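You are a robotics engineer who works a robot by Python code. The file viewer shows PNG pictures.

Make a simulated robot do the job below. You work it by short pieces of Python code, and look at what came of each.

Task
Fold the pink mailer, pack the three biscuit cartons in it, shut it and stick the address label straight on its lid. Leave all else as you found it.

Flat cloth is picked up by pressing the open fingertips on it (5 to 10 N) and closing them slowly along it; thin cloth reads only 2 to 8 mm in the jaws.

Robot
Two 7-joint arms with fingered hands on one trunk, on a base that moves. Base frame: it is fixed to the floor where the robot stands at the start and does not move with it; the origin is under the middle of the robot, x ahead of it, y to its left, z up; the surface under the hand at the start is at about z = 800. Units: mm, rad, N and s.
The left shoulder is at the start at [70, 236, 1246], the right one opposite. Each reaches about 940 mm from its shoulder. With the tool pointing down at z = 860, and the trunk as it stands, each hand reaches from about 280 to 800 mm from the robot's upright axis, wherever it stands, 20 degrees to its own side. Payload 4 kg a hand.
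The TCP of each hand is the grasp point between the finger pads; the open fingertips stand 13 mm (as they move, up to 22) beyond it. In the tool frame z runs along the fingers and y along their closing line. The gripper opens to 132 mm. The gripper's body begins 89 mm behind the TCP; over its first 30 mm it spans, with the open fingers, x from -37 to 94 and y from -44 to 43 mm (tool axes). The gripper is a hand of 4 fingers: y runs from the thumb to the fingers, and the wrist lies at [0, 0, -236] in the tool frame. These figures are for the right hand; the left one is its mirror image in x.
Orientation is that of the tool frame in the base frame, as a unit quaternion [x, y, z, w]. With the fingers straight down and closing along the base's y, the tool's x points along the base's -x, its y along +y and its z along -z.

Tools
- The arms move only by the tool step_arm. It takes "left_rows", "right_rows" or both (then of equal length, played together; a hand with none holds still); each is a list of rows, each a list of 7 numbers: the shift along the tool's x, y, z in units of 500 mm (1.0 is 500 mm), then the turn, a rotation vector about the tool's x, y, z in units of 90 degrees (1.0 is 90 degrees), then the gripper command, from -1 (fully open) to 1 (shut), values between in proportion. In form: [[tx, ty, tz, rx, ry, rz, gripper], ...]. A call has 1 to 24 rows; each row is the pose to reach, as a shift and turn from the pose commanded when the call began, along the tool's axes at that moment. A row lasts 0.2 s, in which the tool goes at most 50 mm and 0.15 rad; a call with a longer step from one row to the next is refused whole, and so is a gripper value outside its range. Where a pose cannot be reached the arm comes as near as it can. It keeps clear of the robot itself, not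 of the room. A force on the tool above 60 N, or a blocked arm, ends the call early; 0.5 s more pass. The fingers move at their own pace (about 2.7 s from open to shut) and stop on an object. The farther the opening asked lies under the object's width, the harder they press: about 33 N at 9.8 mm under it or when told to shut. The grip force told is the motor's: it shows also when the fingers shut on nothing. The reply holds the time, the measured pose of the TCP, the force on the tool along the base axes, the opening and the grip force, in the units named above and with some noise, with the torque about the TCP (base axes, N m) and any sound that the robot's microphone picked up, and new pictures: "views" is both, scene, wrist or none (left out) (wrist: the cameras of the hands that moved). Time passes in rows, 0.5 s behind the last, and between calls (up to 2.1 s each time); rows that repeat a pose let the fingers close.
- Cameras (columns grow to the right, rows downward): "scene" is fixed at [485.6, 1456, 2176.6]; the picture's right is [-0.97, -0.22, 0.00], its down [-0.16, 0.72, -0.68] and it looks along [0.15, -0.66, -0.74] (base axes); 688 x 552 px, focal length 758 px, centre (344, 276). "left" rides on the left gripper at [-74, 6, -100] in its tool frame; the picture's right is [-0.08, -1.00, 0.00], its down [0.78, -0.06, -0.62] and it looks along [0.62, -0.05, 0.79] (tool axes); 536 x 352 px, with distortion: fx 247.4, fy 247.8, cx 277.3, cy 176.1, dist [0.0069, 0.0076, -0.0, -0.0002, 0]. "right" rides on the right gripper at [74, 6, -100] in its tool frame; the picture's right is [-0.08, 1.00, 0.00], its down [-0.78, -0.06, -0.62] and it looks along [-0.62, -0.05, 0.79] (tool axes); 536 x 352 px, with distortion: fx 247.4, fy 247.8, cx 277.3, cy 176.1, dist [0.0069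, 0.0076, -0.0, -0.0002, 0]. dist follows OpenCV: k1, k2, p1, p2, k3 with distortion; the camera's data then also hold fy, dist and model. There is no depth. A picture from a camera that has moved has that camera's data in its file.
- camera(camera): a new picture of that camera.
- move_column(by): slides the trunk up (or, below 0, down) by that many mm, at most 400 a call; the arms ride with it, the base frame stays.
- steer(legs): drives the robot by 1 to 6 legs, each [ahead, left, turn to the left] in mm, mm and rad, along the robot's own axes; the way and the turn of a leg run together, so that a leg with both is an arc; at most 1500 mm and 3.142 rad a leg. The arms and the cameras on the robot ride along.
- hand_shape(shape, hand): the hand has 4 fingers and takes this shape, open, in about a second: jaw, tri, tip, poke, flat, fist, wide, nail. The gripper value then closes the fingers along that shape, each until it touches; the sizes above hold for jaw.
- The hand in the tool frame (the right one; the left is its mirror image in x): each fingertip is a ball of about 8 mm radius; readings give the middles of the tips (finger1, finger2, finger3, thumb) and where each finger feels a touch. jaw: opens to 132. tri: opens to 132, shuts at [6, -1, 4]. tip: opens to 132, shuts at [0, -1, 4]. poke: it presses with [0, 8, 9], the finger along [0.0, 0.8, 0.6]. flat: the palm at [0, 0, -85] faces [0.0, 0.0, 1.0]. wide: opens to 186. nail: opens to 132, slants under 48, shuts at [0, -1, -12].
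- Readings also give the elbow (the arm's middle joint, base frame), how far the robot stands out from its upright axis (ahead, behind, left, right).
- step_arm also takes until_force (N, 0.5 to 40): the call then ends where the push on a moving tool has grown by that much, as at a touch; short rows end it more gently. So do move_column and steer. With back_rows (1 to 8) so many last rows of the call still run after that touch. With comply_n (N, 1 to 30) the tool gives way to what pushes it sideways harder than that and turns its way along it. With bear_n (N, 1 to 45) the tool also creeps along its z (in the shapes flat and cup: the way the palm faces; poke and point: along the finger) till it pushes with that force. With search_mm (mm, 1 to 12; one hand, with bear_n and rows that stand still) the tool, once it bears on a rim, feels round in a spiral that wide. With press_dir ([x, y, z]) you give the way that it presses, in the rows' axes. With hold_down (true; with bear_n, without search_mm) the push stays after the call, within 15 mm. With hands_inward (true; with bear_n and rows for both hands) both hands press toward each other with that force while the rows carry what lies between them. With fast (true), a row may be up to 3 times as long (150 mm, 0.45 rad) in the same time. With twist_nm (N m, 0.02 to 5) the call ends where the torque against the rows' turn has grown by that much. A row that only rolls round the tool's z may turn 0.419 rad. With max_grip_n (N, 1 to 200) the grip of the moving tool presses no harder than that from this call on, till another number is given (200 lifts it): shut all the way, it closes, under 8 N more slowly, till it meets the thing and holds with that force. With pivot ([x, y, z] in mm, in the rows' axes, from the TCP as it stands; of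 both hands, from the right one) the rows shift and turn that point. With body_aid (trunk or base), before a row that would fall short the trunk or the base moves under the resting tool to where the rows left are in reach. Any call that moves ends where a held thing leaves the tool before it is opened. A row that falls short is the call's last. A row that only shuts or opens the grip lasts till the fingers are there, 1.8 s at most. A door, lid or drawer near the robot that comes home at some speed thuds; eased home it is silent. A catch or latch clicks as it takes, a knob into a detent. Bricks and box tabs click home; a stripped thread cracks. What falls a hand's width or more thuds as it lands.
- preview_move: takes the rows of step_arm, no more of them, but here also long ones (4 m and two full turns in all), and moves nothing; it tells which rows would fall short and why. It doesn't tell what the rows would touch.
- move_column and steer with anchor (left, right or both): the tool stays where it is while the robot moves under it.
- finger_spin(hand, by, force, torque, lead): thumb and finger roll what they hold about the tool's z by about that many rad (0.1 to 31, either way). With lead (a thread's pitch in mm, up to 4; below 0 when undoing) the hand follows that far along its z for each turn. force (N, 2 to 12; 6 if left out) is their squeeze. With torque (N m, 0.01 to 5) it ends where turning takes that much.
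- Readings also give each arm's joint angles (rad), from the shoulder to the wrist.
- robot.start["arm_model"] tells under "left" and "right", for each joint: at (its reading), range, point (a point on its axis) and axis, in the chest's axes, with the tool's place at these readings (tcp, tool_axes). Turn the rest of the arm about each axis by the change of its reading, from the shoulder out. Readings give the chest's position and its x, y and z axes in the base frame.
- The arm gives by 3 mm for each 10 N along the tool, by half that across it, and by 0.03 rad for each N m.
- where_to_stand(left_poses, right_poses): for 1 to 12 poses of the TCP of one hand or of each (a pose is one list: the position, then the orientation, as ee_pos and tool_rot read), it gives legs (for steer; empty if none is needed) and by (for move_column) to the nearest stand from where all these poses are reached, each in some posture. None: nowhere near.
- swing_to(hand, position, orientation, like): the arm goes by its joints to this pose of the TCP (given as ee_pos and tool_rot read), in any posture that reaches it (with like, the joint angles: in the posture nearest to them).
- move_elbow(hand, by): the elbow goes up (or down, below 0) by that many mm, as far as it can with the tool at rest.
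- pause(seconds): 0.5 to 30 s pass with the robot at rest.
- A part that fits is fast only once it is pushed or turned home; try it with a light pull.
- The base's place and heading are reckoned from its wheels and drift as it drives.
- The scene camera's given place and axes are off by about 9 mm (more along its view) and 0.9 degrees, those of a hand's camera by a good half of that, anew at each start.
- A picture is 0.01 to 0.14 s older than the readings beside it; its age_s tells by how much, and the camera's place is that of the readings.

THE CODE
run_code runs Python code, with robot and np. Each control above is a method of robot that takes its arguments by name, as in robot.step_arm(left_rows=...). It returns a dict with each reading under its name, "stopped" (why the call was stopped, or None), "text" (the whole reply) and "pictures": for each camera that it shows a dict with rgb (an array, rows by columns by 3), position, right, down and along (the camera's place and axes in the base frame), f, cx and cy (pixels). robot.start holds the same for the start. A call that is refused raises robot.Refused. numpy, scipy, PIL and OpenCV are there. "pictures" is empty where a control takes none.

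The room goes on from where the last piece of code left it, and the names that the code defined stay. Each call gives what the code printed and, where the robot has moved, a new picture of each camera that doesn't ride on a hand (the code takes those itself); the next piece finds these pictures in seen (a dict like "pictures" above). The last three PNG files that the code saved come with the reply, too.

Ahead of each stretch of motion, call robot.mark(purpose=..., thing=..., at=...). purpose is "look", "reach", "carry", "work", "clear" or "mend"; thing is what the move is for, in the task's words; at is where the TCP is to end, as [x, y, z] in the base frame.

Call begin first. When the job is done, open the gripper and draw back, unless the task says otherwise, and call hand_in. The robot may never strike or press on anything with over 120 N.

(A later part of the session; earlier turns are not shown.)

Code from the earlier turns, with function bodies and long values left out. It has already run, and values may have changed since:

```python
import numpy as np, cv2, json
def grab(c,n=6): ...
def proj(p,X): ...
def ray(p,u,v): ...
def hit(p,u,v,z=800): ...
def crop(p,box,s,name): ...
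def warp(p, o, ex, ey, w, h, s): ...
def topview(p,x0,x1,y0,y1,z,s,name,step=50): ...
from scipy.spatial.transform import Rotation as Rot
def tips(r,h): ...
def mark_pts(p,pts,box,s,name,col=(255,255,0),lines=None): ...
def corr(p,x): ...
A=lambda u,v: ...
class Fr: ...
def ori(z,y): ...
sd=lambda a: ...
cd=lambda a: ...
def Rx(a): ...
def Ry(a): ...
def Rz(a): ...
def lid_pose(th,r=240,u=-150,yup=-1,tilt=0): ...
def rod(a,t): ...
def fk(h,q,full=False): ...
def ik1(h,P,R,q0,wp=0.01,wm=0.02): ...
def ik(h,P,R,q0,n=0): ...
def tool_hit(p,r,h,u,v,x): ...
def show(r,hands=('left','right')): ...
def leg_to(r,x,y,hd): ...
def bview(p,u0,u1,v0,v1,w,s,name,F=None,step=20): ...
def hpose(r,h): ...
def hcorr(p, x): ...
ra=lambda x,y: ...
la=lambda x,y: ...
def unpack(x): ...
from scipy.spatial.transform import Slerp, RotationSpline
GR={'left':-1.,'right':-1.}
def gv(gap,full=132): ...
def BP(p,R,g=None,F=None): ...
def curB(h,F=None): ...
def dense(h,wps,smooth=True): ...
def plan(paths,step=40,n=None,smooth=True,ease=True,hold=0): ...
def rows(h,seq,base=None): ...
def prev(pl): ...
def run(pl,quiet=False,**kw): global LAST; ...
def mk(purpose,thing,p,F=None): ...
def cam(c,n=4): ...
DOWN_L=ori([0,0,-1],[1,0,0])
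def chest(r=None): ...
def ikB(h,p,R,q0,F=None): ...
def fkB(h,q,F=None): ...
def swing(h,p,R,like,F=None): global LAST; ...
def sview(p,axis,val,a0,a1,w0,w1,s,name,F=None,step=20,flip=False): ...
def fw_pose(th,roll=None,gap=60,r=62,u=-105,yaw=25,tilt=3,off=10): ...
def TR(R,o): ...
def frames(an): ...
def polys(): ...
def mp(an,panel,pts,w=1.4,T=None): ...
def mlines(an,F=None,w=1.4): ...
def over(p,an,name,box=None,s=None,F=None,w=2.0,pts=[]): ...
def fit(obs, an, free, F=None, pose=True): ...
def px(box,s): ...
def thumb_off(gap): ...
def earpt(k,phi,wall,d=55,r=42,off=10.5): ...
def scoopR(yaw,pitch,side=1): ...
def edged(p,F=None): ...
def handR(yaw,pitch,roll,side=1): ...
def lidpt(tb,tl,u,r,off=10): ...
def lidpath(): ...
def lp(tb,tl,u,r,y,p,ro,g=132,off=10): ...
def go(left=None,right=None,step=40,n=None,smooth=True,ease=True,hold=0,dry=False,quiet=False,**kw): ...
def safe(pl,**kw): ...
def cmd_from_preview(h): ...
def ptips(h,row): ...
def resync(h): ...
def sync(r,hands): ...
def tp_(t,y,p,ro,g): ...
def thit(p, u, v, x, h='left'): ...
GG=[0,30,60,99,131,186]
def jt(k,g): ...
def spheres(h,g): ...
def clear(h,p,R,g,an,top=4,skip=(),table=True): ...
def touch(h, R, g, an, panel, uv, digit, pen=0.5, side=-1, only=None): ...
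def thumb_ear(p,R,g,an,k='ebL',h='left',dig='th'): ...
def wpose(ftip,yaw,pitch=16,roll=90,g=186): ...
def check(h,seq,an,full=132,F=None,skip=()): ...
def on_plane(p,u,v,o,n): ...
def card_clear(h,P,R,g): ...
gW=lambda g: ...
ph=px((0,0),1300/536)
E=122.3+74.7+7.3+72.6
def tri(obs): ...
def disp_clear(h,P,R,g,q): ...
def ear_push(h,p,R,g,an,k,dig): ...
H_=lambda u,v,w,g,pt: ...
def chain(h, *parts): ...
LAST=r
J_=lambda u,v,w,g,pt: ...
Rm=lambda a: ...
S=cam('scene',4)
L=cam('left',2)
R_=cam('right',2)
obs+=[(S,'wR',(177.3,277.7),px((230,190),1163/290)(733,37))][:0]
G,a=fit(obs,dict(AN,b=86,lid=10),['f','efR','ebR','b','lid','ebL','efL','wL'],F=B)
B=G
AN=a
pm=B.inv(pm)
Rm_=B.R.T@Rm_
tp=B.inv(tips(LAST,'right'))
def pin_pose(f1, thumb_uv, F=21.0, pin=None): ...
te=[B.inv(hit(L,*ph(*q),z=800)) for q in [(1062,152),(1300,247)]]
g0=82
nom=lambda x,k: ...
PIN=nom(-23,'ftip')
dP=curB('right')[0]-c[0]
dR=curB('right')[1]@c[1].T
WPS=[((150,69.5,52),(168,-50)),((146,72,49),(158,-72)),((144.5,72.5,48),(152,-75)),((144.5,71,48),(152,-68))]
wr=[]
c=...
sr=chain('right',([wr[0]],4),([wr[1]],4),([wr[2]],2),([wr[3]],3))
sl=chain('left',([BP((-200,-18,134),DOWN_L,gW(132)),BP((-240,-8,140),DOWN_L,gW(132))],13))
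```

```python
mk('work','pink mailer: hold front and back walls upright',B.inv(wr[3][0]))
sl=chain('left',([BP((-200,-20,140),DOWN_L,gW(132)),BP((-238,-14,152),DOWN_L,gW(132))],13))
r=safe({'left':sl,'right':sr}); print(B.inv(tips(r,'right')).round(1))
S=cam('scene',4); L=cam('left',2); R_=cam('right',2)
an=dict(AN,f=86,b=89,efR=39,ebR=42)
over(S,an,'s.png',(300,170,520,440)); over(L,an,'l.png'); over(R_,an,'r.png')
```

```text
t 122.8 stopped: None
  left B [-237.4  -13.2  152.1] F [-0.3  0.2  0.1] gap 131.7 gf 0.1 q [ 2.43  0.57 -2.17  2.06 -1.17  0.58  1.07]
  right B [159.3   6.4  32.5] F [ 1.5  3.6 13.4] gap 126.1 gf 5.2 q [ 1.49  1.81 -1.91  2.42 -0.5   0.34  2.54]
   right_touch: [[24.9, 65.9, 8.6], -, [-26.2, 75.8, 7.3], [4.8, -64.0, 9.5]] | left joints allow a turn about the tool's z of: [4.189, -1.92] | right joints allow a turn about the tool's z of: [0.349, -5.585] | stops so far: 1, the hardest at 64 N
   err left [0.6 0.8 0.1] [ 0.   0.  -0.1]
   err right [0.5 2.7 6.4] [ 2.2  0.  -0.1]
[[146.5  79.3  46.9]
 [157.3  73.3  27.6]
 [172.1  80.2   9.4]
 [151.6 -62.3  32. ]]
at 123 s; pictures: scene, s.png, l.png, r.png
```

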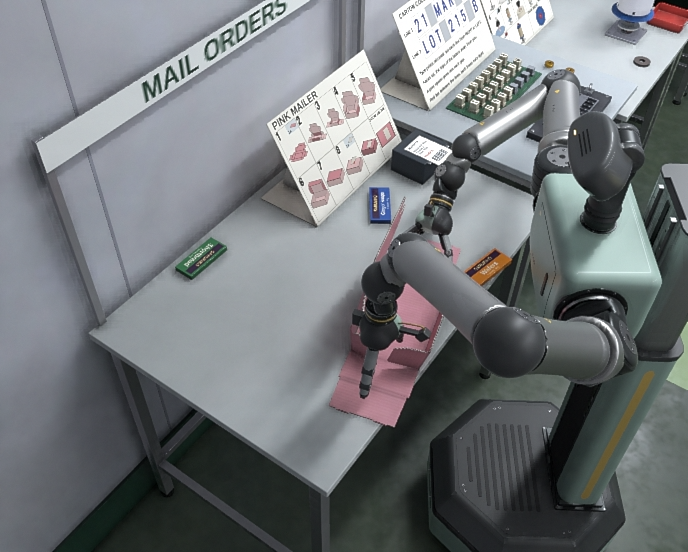

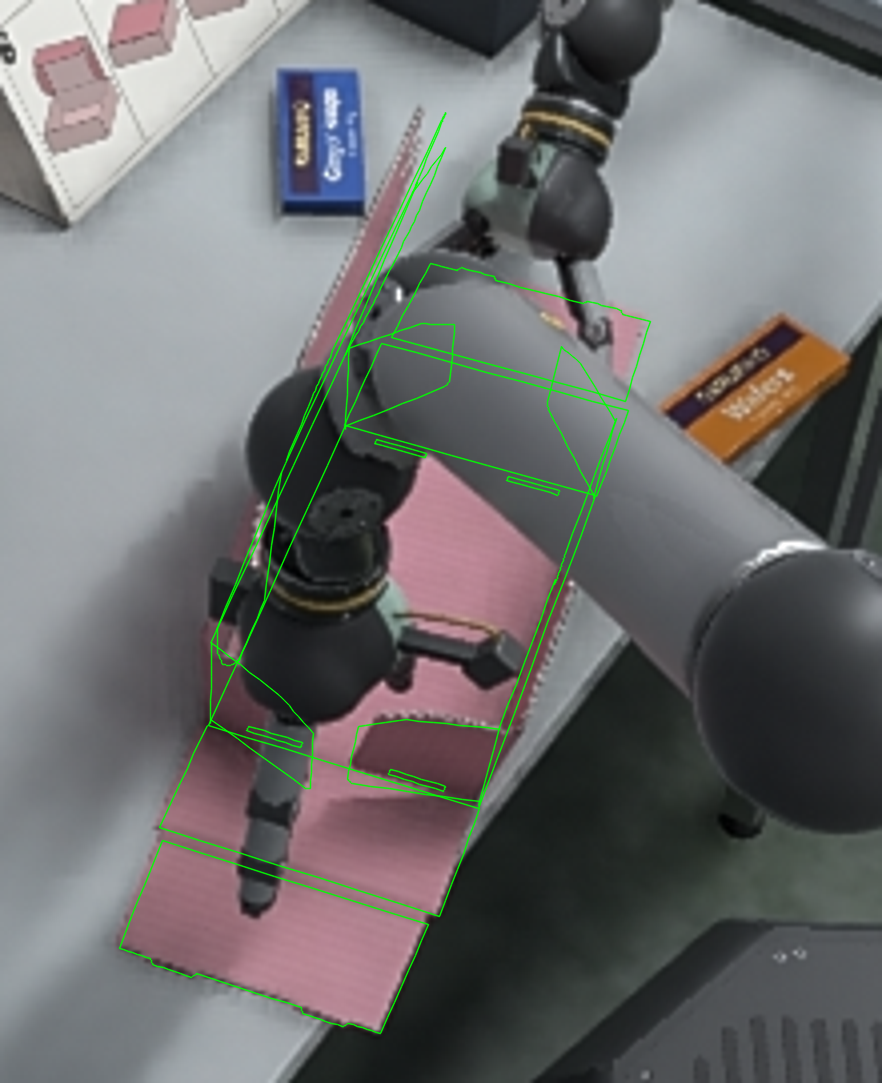

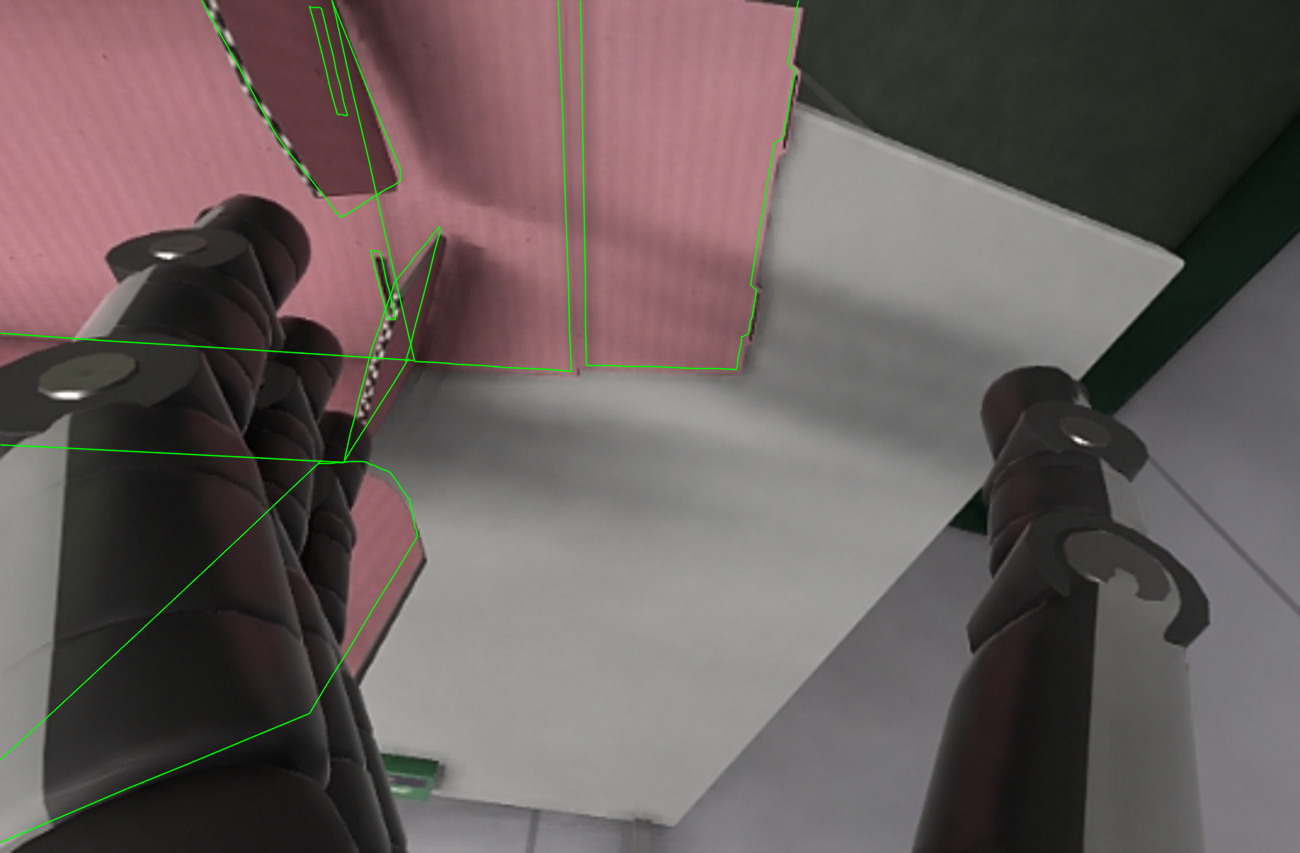

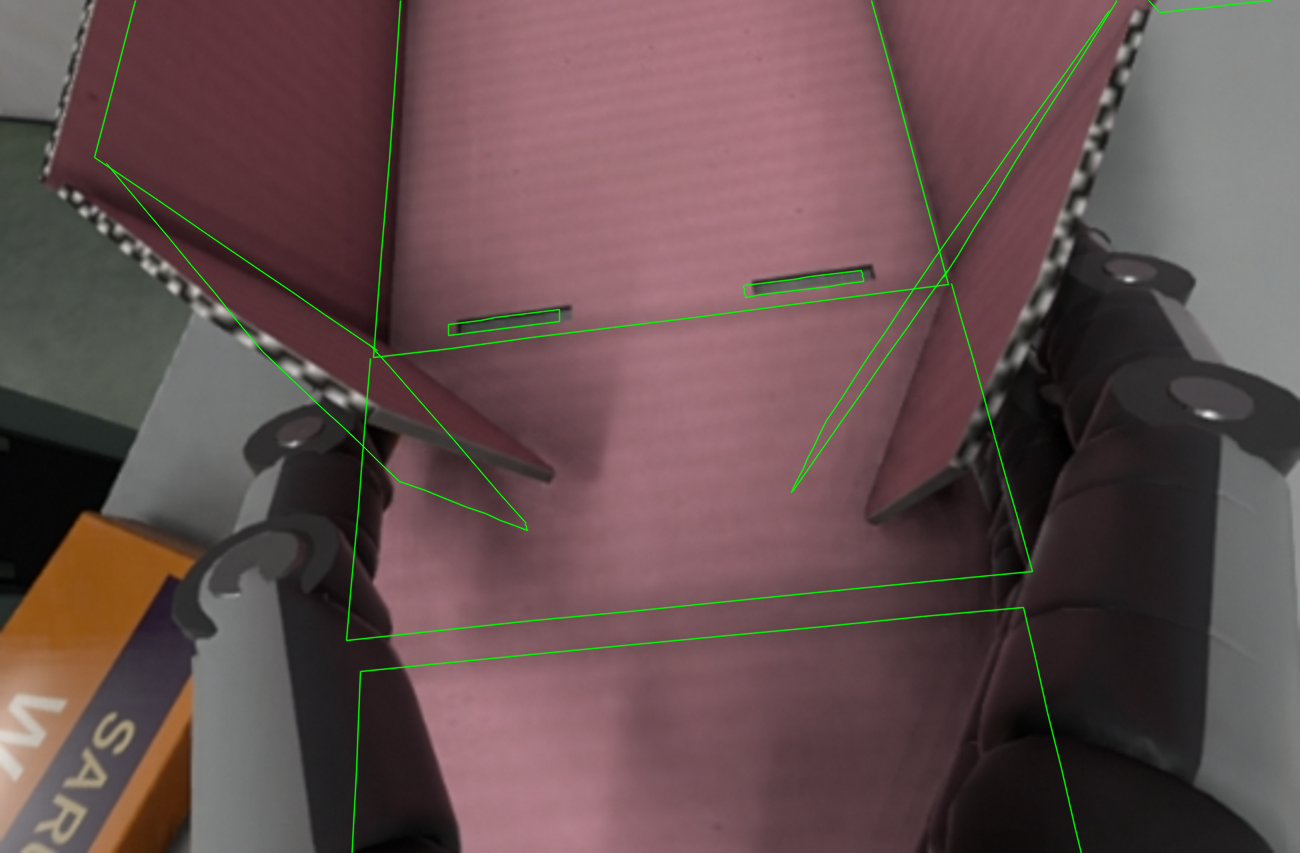

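```python
obs=[(R_,'base',(116.4,-57.8),ph(457,327)),(R_,'base',(116.4,-25.8),ph(571,312)),(R_,'base',(116.4,25.8),ph(753,287)),(R_,'base',(116.4,57.8),ph(874,271)),
(R_,'f',(119.8,-152.8),ph(44,180)),(R_,'efR',(194.3,-84),ph(552,477)),(R_,'efR',(194.3,-136),ph(362,412)),(R_,'ebR',(194.3,136),ph(962,460)),(R_,'ebR',(194.3,84),ph(872,521)),(R_,'ebR',(121,151),ph(1143,10)),
(L,'iL',(-E,-72.8),ph(802,8)),(L,'iL',(-E,72.8),ph(741,374)),(L,'base',(-116.4,25.8),ph(379,256)),(L,'efL',(-194.3,-136),ph(319,194)),(L,'efL',(-194.3,-84),ph(397,190)),(L,'ebL',(-194.3,84),ph(444,238)),(L,'wL',(-177.3,222.7),ph(425,560))]
G,a=fit(obs,dict(AN,b=84,lid=12,f=77,efR=45,ebR=30),['f','efR','ebR','b','lid','ebL','efL'],F=B)
over(R_,a,'r.png',F=G); print(G.inv(tips(LAST,'right')).round(1),LAST['right_fingertips'])
```

```text
res [ 0.8 -0.2 -0.2 -0.   1.   0.2 -0.1  0.3  0.8 -2.5  0.5  1.6 -0.8 -1.3
  0.5  0.1 -1.3  1.  -0.  -1.2 -1.9  0.2 -1.8 -0.5 -0.5  0.3  0.4 -0.7
 -0.8 -0.9  0.6 -1.3 -0.9  0. ]
shift [-0.5  2.9  0. ] turn 0.13 {'f': 74.8, 'efR': 47.9, 'ebR': 29.8, 'b': 87.2, 'lid': 12.5, 'ebL': 66.4, 'efL': 74.4}
[[147.1  76.   46.9]
 [158.   70.   27.6]
 [172.8  76.9   9.4]
 [152.  -65.6  32. ]] [[22.9, 71.7, 4.7], [0.5, 66.9, 6.0], [-22.4, 75.1, 3.7], [0.1, -68.9, 5.0]]
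at 123 s; pictures: r.png
```

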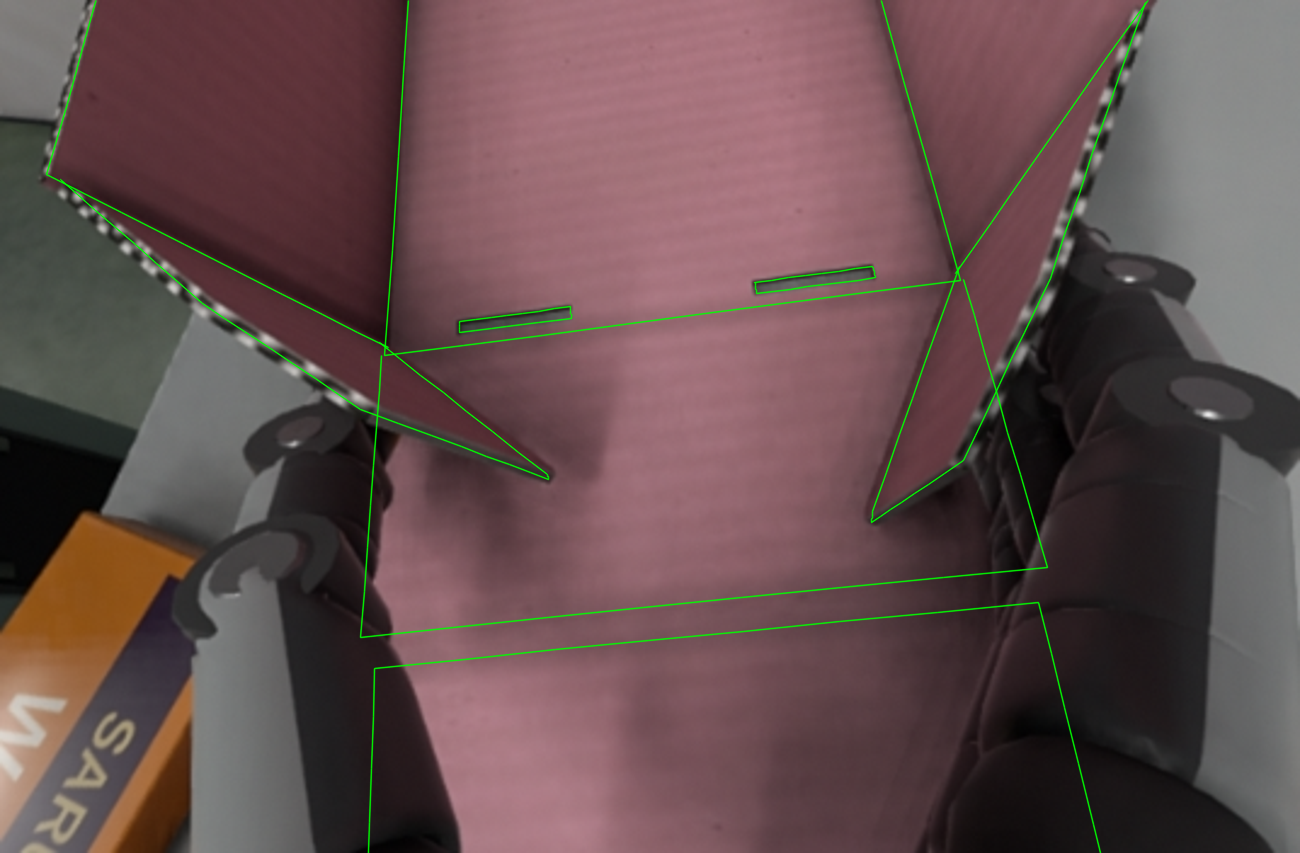

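```python
B=G; AN=a
mk('reach','pink mailer: hold its base down',(-126,-24,9))
sl=plan({'left':[BP((-175,-24,140),DOWN_L,gW(132)),BP((-130,-24,100),DOWN_L,gW(132)),BP((-126,-24,22),DOWN_L,gW(132))]},step=36)['left']
print(check('left',sl,AN,186)[:5])
sl+=[BP((-126,-24,w),DOWN_L,gW(132)) for w in (16,12,9)]
r=safe({'left':sl}); print(B.inv(tips(r,'left')).round(1))
```

```text
[(6, 6.2, 'base', 'f1tip'), (4, 13.4, 'wL', 'box'), (3, 19.2, 'wL', 'box'), (5, 19.4, 'wL', 'box'), (0, 29.2, 'wL', 'f3pip')]
t 125.3 stopped: None
  left B [-124.3  -22.4   13.7] F [-1.2 -1.1 13.3] gap 131.8 gf 0.1 q [ 2.11  0.3  -2.13  2.12 -0.98  0.25  1.43]
  right B [159.8   3.   32.4] F [ 1.7  3.8 13.6] gap 125.0 gf 4.4 q [ 1.49  1.81 -1.9   2.42 -0.5   0.34  2.54]
   left_touch: [[-23.4, 73.9, 11.3], [-0.2, 74.1, 11.4], [23.8, 73.6, 11.2], [0.3, -76.8, 9.2]] | right_touch: [[25.7, 65.7, 7.7], -, [-27.5, 74.9, 7.1], [5.3, -64.3, 10.1]] | left joints allow a turn about the tool's z of: [4.538, -1.571] | stops so far: 1, the hardest at 64 N
   err left [1.7 1.6 4.7] [ 0.2 -0.2 -0.3]
[[-4.990e+01 -4.590e+01  8.400e+00]
 [-4.930e+01 -2.260e+01  8.700e+00]
 [-5.060e+01  2.000e-01  8.300e+00]
 [-2.012e+02 -2.170e+01  9.800e+00]]
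at 125 s; pictures: scene
```

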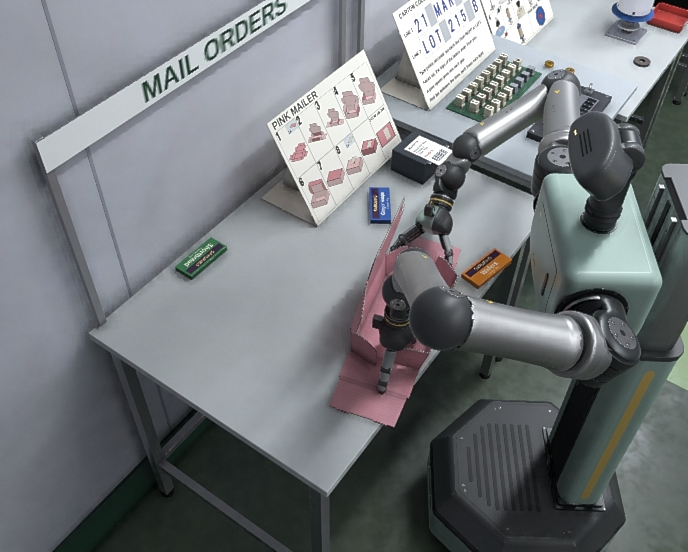

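```python
mk('work','pink mailer: fold the right ears in',(72,0,50))
GR['right']=gv(126)
sr=chain('right',([J_(163,2,41,118,27)],3),([J_(166,1,41,88,20)],6))
sl=[BP((-126,-24,6),DOWN_L,gW(132))]*len(sr)
r=safe({'left':sl,'right':sr}); print(B.inv(tips(r,'right')).round(1))
R_=cam('right',2); over(R_,dict(AN,efR=60,ebR=45),'r.png')
```

```text
t 127.6 stopped: None
  left B [-124.1  -22.    13.6] F [-1.5 -2.3 21.9] gap 132.0 gf 0.0 q [ 2.11  0.3  -2.13  2.12 -0.98  0.25  1.43]
  right B [165.5   1.9  40.5] F [-0.8  0.8  0.1] gap 115.3 gf 4.9 q [ 1.5   1.84 -2.08  2.32 -0.3   0.58  2.39]
   left_touch: [[-23.2, 75.0, 11.5], [-0.4, 74.1, 10.6], [22.6, 73.9, 10.5], [0.0, -76.6, 9.3]] | right_touch: [[25.2, 61.3, 9.1], -, -, [3.9, -56.8, 9.7]] | left joints allow a turn about the tool's z of: [4.538, -1.571] | right joints allow a turn about the tool's z of: [0.524, -5.411] | stops so far: 1, the hardest at 64 N
   err left [1.9 2.  7.6] [ 0.1 -0.4 -0.2]
   err right [-0.5  0.9 -0.5] [ 0.   0.1 -0.3]
[[153.3  68.9  61.2]
 [160.5  64.3  38.6]
 [167.4  66.   16.3]
 [160.5 -60.8  38.8]]
at 128 s; pictures: scene, r.png
```

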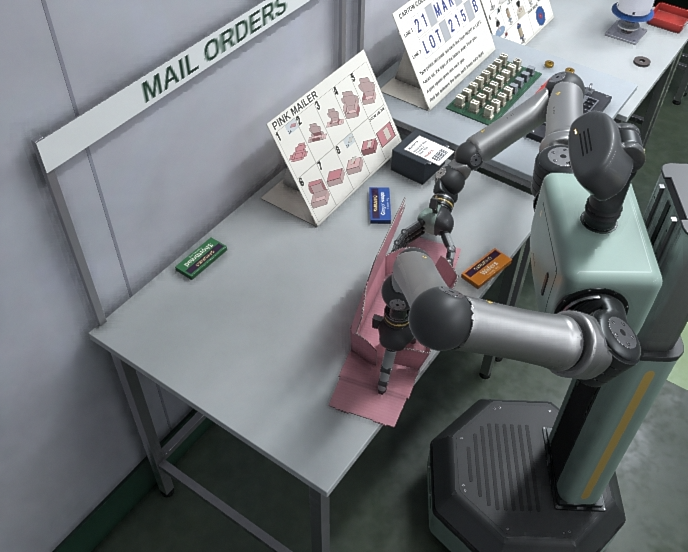

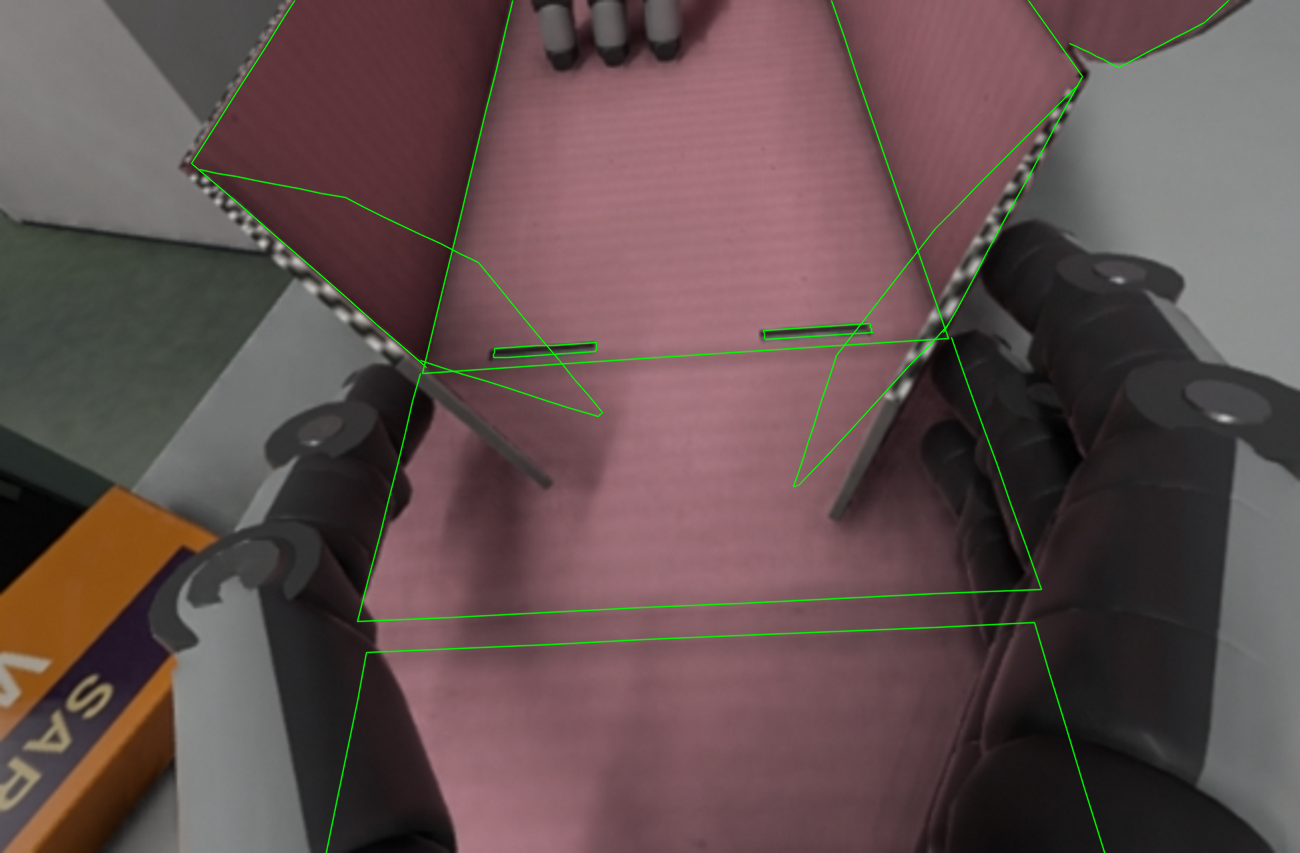

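```python
GR['right']=gv(119)
WP=[(150,-5,39,119,19,75,87),(128,-7,40,119,18,70,78),(104,-6,44,119,18,60,64),(84,-4,48,126,18,56,58),(68,-3,50,132,18,55,57)]
for u,v,w,g,pt,f,b in WP:
    R=handR(0,pt,90,-1); an=dict(AN,f=f,b=b); p=np.array([u,v,w])
    print((u,v,w,g),ear_push('right',p,R,g,an,'efR','th'),ear_push('right',p,R,g,an,'ebR','f'),clear('right',p,R,g,an,3,skip=('efR','ebR')))
sr=chain('right',([J_(*x[:5]) for x in WP],10))
r=safe({'right':sr}); print(B.inv(tips(r,'right')).round(1))
S=cam('scene',4); R_=cam('right',2); an=dict(AN,f=55,b=57,efR=155,ebR=155)
over(R_,an,'r.png'); over(S,an,'s.png',(250,170,520,440))
```

```text
(150, -5, 39, 119) (48, 'thtip', 28, 34) (68, 'f1tip', 25, 57) [(4.5, 'oR', 'f3tip'), (7.3, 'table', 'f3tip'), (16.6, 'iR', 'box')]
(128, -7, 40, 119) (115, 'thtip', 12, 34) (115, 'f1tip', 29, 54) [(5.5, 'oR', 'f3tip'), (5.6, 'f', 'thtip'), (7.7, 'base', 'f3tip')]
(104, -6, 44, 119) (149, 'thtip', 29, 34) (139, 'f3tip', 26, 9) [(9.5, 'base', 'f3tip'), (12.3, 'table', 'f3tip'), (13.4, 'f', 'thtip')]
(84, -4, 48, 126) (158, 'thtip', 47, 36) (159, 'f3tip', 39, 13) [(12.9, 'b', 'f3tip'), (13.5, 'base', 'f3tip'), (16.3, 'table', 'f3tip')]
(68, -3, 50, 132) (163, 'thtip', 61, 39) (167, 'f3tip', 53, 17) [(10.9, 'b', 'f3tip'), (15.6, 'base', 'f3tip'), (16.8, 'f', 'thtip')]
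t 130.8 stopped: None
  left B [-124.3  -21.9   13.8] F [-3.2 -3.3 22.4] gap 131.5 gf 0.1 q [ 2.11  0.3  -2.13  2.12 -0.98  0.25  1.43]
  right B [67.2 -0.8 49.2] F [ 0.1 -0.9  1.4] gap 131.0 gf 0.1 q [ 1.48  1.56 -2.12  2.4  -0.07  0.3   2.51]
   left_touch: [[-23.0, 74.5, 11.0], [-0.1, 74.5, 10.7], [23.1, 74.0, 11.3], [0.2, -76.1, 10.0]] | right_touch: [-, -, [-28.2, 81.9, 9.9], [-5.8, -83.2, 11.6]] | right joints allow a turn about the tool's z of: [0.349, -5.411] | stops so far: 1, the hardest at 64 N
   err right [-0.8  2.2 -0.8] [-0.1 -0.2  0.1]
[[ 54.5  73.7  69.3]
 [ 61.3  73.1  47.5]
 [ 69.2  75.   25.4]
 [ 64.3 -76.6  48.5]]
at 131 s; pictures: scene, r.png, s.png
```

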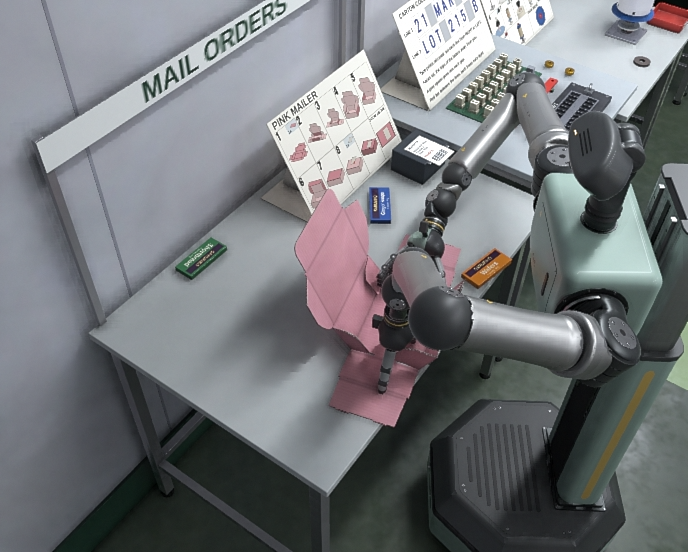

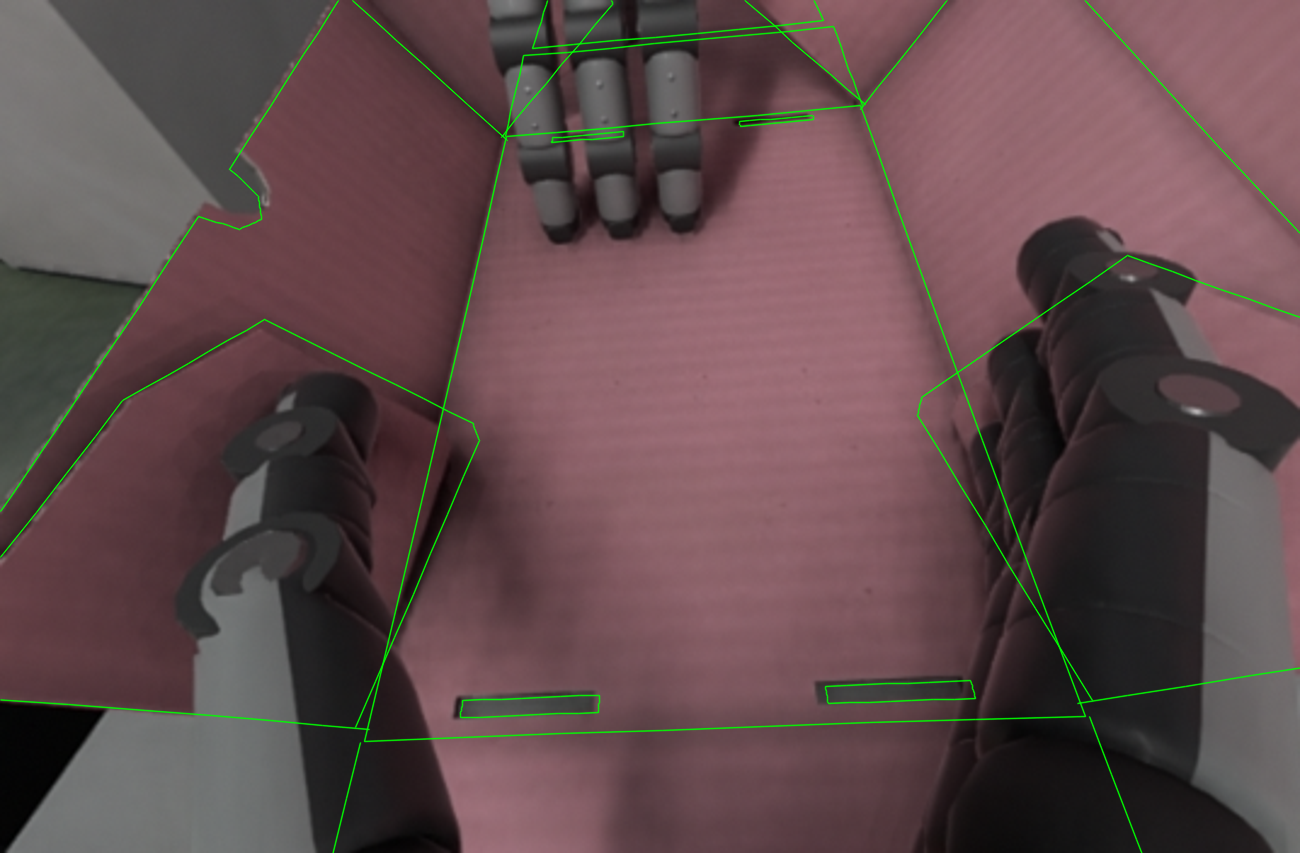

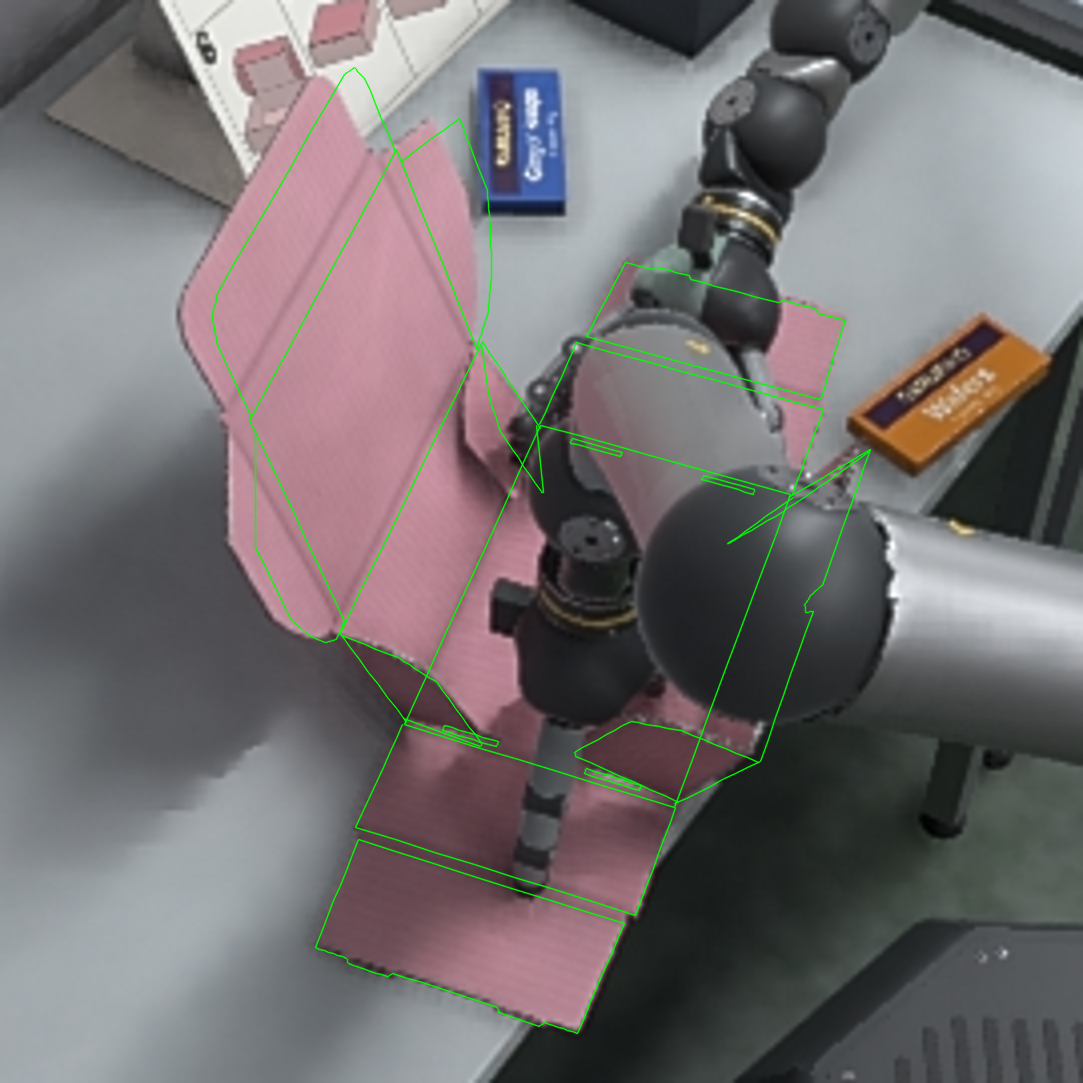

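```python
AN.update(f=56,b=56,lid=4,efR=162,ebR=165,wR=2)
def Mc(a): return np.where(a<43,3*a,3*(43+0.28*(a-43)))+20
def ainv(M): M=max(M-20,0); return M/3 if M<129 else 43+(M/3-43)/0.28
def side(a0,a1,a2,s=55,off=0):
    # point of the left side's inner panel, s from the spine, off outside its mid-plane; also its outward normal
    d=lambda a:np.array([-cd(a),sd(a)]); n=lambda a:np.array([-sd(a),-cd(a)])
    c1=np.array([-122.3,1.4])+74.7*d(a0); c2=c1+7.3*d(a0+a1); A=a0+a1+a2
    return c2+s*d(A)+off*n(A),n(A),c1
a0=0
for F in (0.3,0.6,0.9,1.1,1.2,1.3,1.4,1.6,1.9,2.2):
    s=60; a2=ainv(F*s); a1=ainv(F*(s+7.3*cd(a2))); a0=max(a0,ainv(F*(s+7.3*cd(a2)+74.7*cd(a1+a2))))
    print(F,np.round([a0,a1,a2,a0+a1+a2]),side(a0,a1,a2,60,9.7)[0].round(),side(a0,a1,a2,75.6)[0].round())
def Lf(tip,yaw,pitch,g,x=23,roll=0):
    R=handR(yaw,pitch,roll); return np.array(tip,float)-R@np.r_[x,jt('ftip',g)],R
q=np.array(LAST['left_joint angles'])
for yaw in (0,15,30):
    p,R=Lf((-264,-66,-20),yaw,10,70); qq=q
    for t in np.linspace(0,1,8)[1:]:
        Rt=Slerp([0,1],Rot.from_matrix(np.array([DOWN_L,R])))(t).as_matrix()
        qq,e,er,pts=ikB('left',np.array([-126,-24,100])*(1-t)+p*t,Rt,qq)
    print(yaw,p.round(),qq.round(2),round(e,1),round(er,3),pts[3].round())
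print([ (j['range']) for j in robot.start['arm_model']['left']['joints']] if 'joints' in robot.start['arm_model']['left'] else robot.start['arm_model']['left'].keys())
```

```text
0.3 [8. 0. 0. 8.] [-264.   10.] [-279.   22.]
0.6 [21.  7.  5. 34.] [-254.   57.] [-261.   74.]
0.9 [34. 13. 11. 59.] [-229.   95.] [-229.  113.]
1.1 [41. 18. 15. 74.] [-208.  112.] [-203.  129.]
1.2 [46. 20. 17. 83.] [-194.  120.] [-186.  137.]
1.3 [56. 22. 19. 97.] [-168.  131.] [-157.  145.]
1.4 [ 64.  25.  21. 110.] [-145.  135.] [-130.  147.]
1.6 [ 76.  29.  25. 130.] [-108.  133.] [-90. 139.]
1.9 [ 82.  35.  31. 149.] [-82. 121.] [-64. 121.]
2.2 [ 82.  42.  37. 161.] [-74. 110.] [-56. 106.]
0 [-276.  -89.  -61.] [ 1.17  1.04 -1.82  1.38 -0.86  1.31  0.09] 0.0 0.0 [-505. -323.  224.]
15 [-270.  -91.  -61.] [ 0.71  1.25 -1.36  1.63 -0.52  1.08  0.43] 0.0 0.0 [-512. -417.  210.]
30 [-263.  -92.  -61.] [ 0.5   1.38 -1.35  1.83 -0.    0.86  0.73] 0.0 0.0 [-512. -463.  230.]
dict_keys(['at', 'range', 'point', 'axis', 'slides', 'tcp', 'tool_axes'])
at 131 s; pictures: none, as the robot has not moved
```

```python
def table_clear(h,p,R,g,F=None):
    nm,C,rad=spheres(h,g); X=p+C@R.T; out=[]
    for n,x,r_ in zip(nm,X,rad):
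        e=edged(x,F); o=np.hypot(max(e[0],0),max(e[1],0)); out.append((round(float(np.hypot(o,max(x[2],0))-r_),1),n))
    return min(out)
YW=12
pE,RE_=Lf((-262,-67.5,-21),YW,10,70); pD,_=Lf((-305,-78,-14),YW,10,70)
wl=[BP((-134,-24,62),DOWN_L,gW(130)),BP((-178,-36,122),handR(2,84,0),gW(120)),BP((-270,-80,112),handR(8,58,0),gW(100)),BP((-335,-108,25),handR(YW,26,0),gW(80)),BP(pD,RE_,gW(70)),BP(pE,RE_,gW(70))]
sl=plan({'left':wl},step=38)['left']
for i,(p,R,g) in enumerate(sl):
    G_=(1-g)/2*186; print(i,B.inv(p).round(),clear('left',B.inv(p),B.R.T@R,G_,AN,2,table=False),table_clear('left',B.inv(p),B.R.T@R,G_))
prev({'left':sl})
print(robot.start['arm_model']['left']['range'])
```

```text
0 [-127.  -23.   24.] [(8.1, 'base', 'f1tip'), (8.2, 'iL', 'thtip')] (10.9, 'f1tip')
1 [-133.  -24.   60.] [(43.5, 'base', 'f1tip'), (43.6, 'iL', 'thtip')] (46.3, 'f1tip')
2 [-147.  -27.   93.] [(52.6, 'efL', 'f1tip'), (65.1, 'f', 'f1tip')] (76.4, 'thtip')
3 [-170.  -34.  119.] [(40.3, 'efL', 'f1tip'), (76.1, 'ebL', 'f3tip')] (100.0, 'thtip')
4 [-195.  -43.  122.] [(33.8, 'efL', 'f1tip'), (75.2, 'ebL', 'f3tip')] (95.8, 'thtip')
5 [-219.  -54.  120.] [(39.5, 'efL', 'f2tip'), (83.4, 'f', 'f1tip')] (88.7, 'thtip')
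6 [-241.  -66.  117.] [(56.2, 'efL', 'f2tip'), (79.5, 'iL', 'thtip')] (84.4, 'thtip')
7 [-262.  -76.  114.] [(76.9, 'efL', 'f2tip'), (77.1, 'iL', 'thtip')] (82.9, 'thtip')
8 [-279.  -84.  109.] [(76.0, 'iL', 'thtip'), (96.1, 'efL', 'f3tip')] (80.7, 'thtip')
9 [-296.  -91.   98.] [(74.3, 'iL', 'thtip'), (114.1, 'efL', 'f3tip')] (76.7, 'thtip')
10 [-312.  -98.   81.] [(74.1, 'iL', 'thtip'), (129.8, 'oL', 'f2tip')] (73.2, 'thtip')
11 [-325. -104.   61.] [(75.9, 'iL', 'thtip'), (128.4, 'oL', 'f2tip')] (71.5, 'thtip')
12 [-334. -107.   39.] [(75.1, 'iL', 'f3tip'), (125.9, 'oL', 'f2tip')] (72.8, 'thtip')
13 [-334. -108.   14.] [(57.6, 'iL', 'f3tip'), (119.6, 'oL', 'f2tip')] (61.7, 'f3tip')
14 [-328. -107.  -21.] [(34.0, 'iL', 'f3tip'), (108.2, 'oL', 'f2tip')] (38.3, 'f3tip')
15 [-316. -104.  -52.] [(24.5, 'iL', 'f3tip'), (100.0, 'oL', 'f2tip')] (30.7, 'f3tip')
16 [-287.  -97.  -61.] [(8.2, 'iL', 'f3dist'), (73.3, 'oL', 'f2tip')] (16.7, 'f3tip')
17 [-269.  -93.  -62.] [(-2.5, 'iL', 'f3dip'), (56.3, 'oL', 'f2tip')] (7.7, 'f3tip')
PREVIEW every row is in reach
left fingertips at the last pose, as now bent (base frame): [[515.0, 581.0, 810.0], [538.0, 582.0, 810.0], [561.0, 584.0, 810.0], [536.0, 610.0, 662.0]]
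[[-1.15192, 2.96706], [-0.40143, 2.56563], [-2.56563, 2.56563], [0.03491, 2.51327], [-1.46608, 1.46608], [-2.00713, 2.00713], [-3.00197, 3.00197]]
at 131 s; pictures: scene
```

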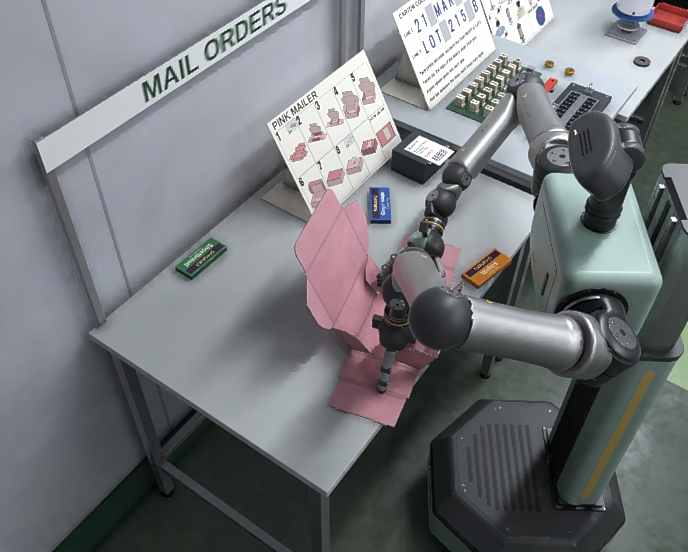

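```python
RP=handR(0,24,94,-1); pin=np.array([76,64,10.3]); pP=pin-RP@np.r_[-23,jt('ftip',131)]
print(pP.round(1),clear('right',pP,RP,131,AN,5,skip=('efR','ebR')))
mk('work','pink mailer: pin its base',pP)
sr=chain('right',([BP(pP+[0,0,3],RP,-1)],2),([BP(pP+[0,0,-10],RP,-1)],3))
r=safe({'right':sr}); print(B.inv(tips(r,'right')).round(1))
Fz=r['right_contact_force'][2]
if r['stopped'] is None and 12<Fz<35:
    pE,RE_=Lf((-262,-67.5,-24),YW,10,70); pD,_=Lf((-303,-78,-20),YW,10,70)
    mk('reach','pink mailer: left side flap',pE)
    wl=[BP((-134,-24,62),DOWN_L,gW(130)),BP((-178,-36,118),handR(2,84,0),gW(120)),BP((-262,-76,100),handR(8,58,0),gW(100)),BP((-322,-104,20),handR(YW,26,0),gW(80)),BP(pD,RE_,gW(70)),BP(pE,RE_,gW(70))]
    r=go(left=wl,step=38); print(B.inv(tips(r,'left')).round(1))
    S=cam('scene',4); L=cam('left',2)
    over(L,AN,'l.png'); over(S,AN,'s.png',(250,170,540,500))
```

```text
[69.2 -7.7 38. ] [(-0.8, 'base', 'f3tip'), (2.0, 'table', 'f3tip'), (7.9, 'b', 'f3tip'), (8.5, 'f', 'thtip'), (17.2, 'oR', 'f3mid')]
t 132.3 stopped: None
  left B [-124.3  -22.    13.8] F [-3.5 -1.3 22.7] gap 131.3 gf 0.2 q [ 2.11  0.3  -2.13  2.12 -0.98  0.24  1.43]
  right B [68.9 -7.9 35.5] F [ 2.5 -3.  18.7] gap 130.9 gf 0.0 q [ 1.47  1.56 -2.1   2.43 -0.14  0.19  2.56]
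   left_touch: [[-23.1, 75.4, 10.7], [0.3, 74.0, 11.3], [23.5, 73.9, 10.6], [-0.6, -76.7, 9.4]] | right_touch: [-, -, [-26.7, 79.7, 11.6], [-5.3, -83.9, 10.3]] | right joints allow a turn about the tool's z of: [0.349, -5.585] | stops so far: 1, the hardest at 64 N
   err right [-0.3 -0.2  7.5] [ 1.7  0.4 -0.5]
[[ 57.2  67.7  52. ]
 [ 66.   66.   30.8]
 [ 76.5  65.    9.4]
 [ 63.4 -83.3  37.2]]
t 136.6 stopped: None
  left B [-271.1  -92.6  -64.5] F [ 0.4 -0.   0.1] gap 70.7 gf 0.2 q [ 1.18  1.23 -2.    1.63 -0.14  1.14  0.63]
  right B [68.4 -8.  35.2] F [ 3.8 -3.2 18. ] gap 131.3 gf 0.1 q [ 1.47  1.56 -2.1   2.43 -0.14  0.19  2.55]
   right_touch: [-, -, [-27.1, 80.0, 11.6], [-6.1, -84.2, 9.4]] | left joints allow a turn about the tool's z of: [4.014, -2.967] | stops so far: 1, the hardest at 64 N
   err left [-1.7 -0.   1. ] [ 0.1  0.1 -0.1]
[[-253.9 -112.9  -24.3]
 [-258.5  -89.1  -23.2]
 [-262.7  -68.4  -22.9]
 [-274.2  -93.2 -109.4]]
at 137 s; pictures: scene, l.png, s.png
```

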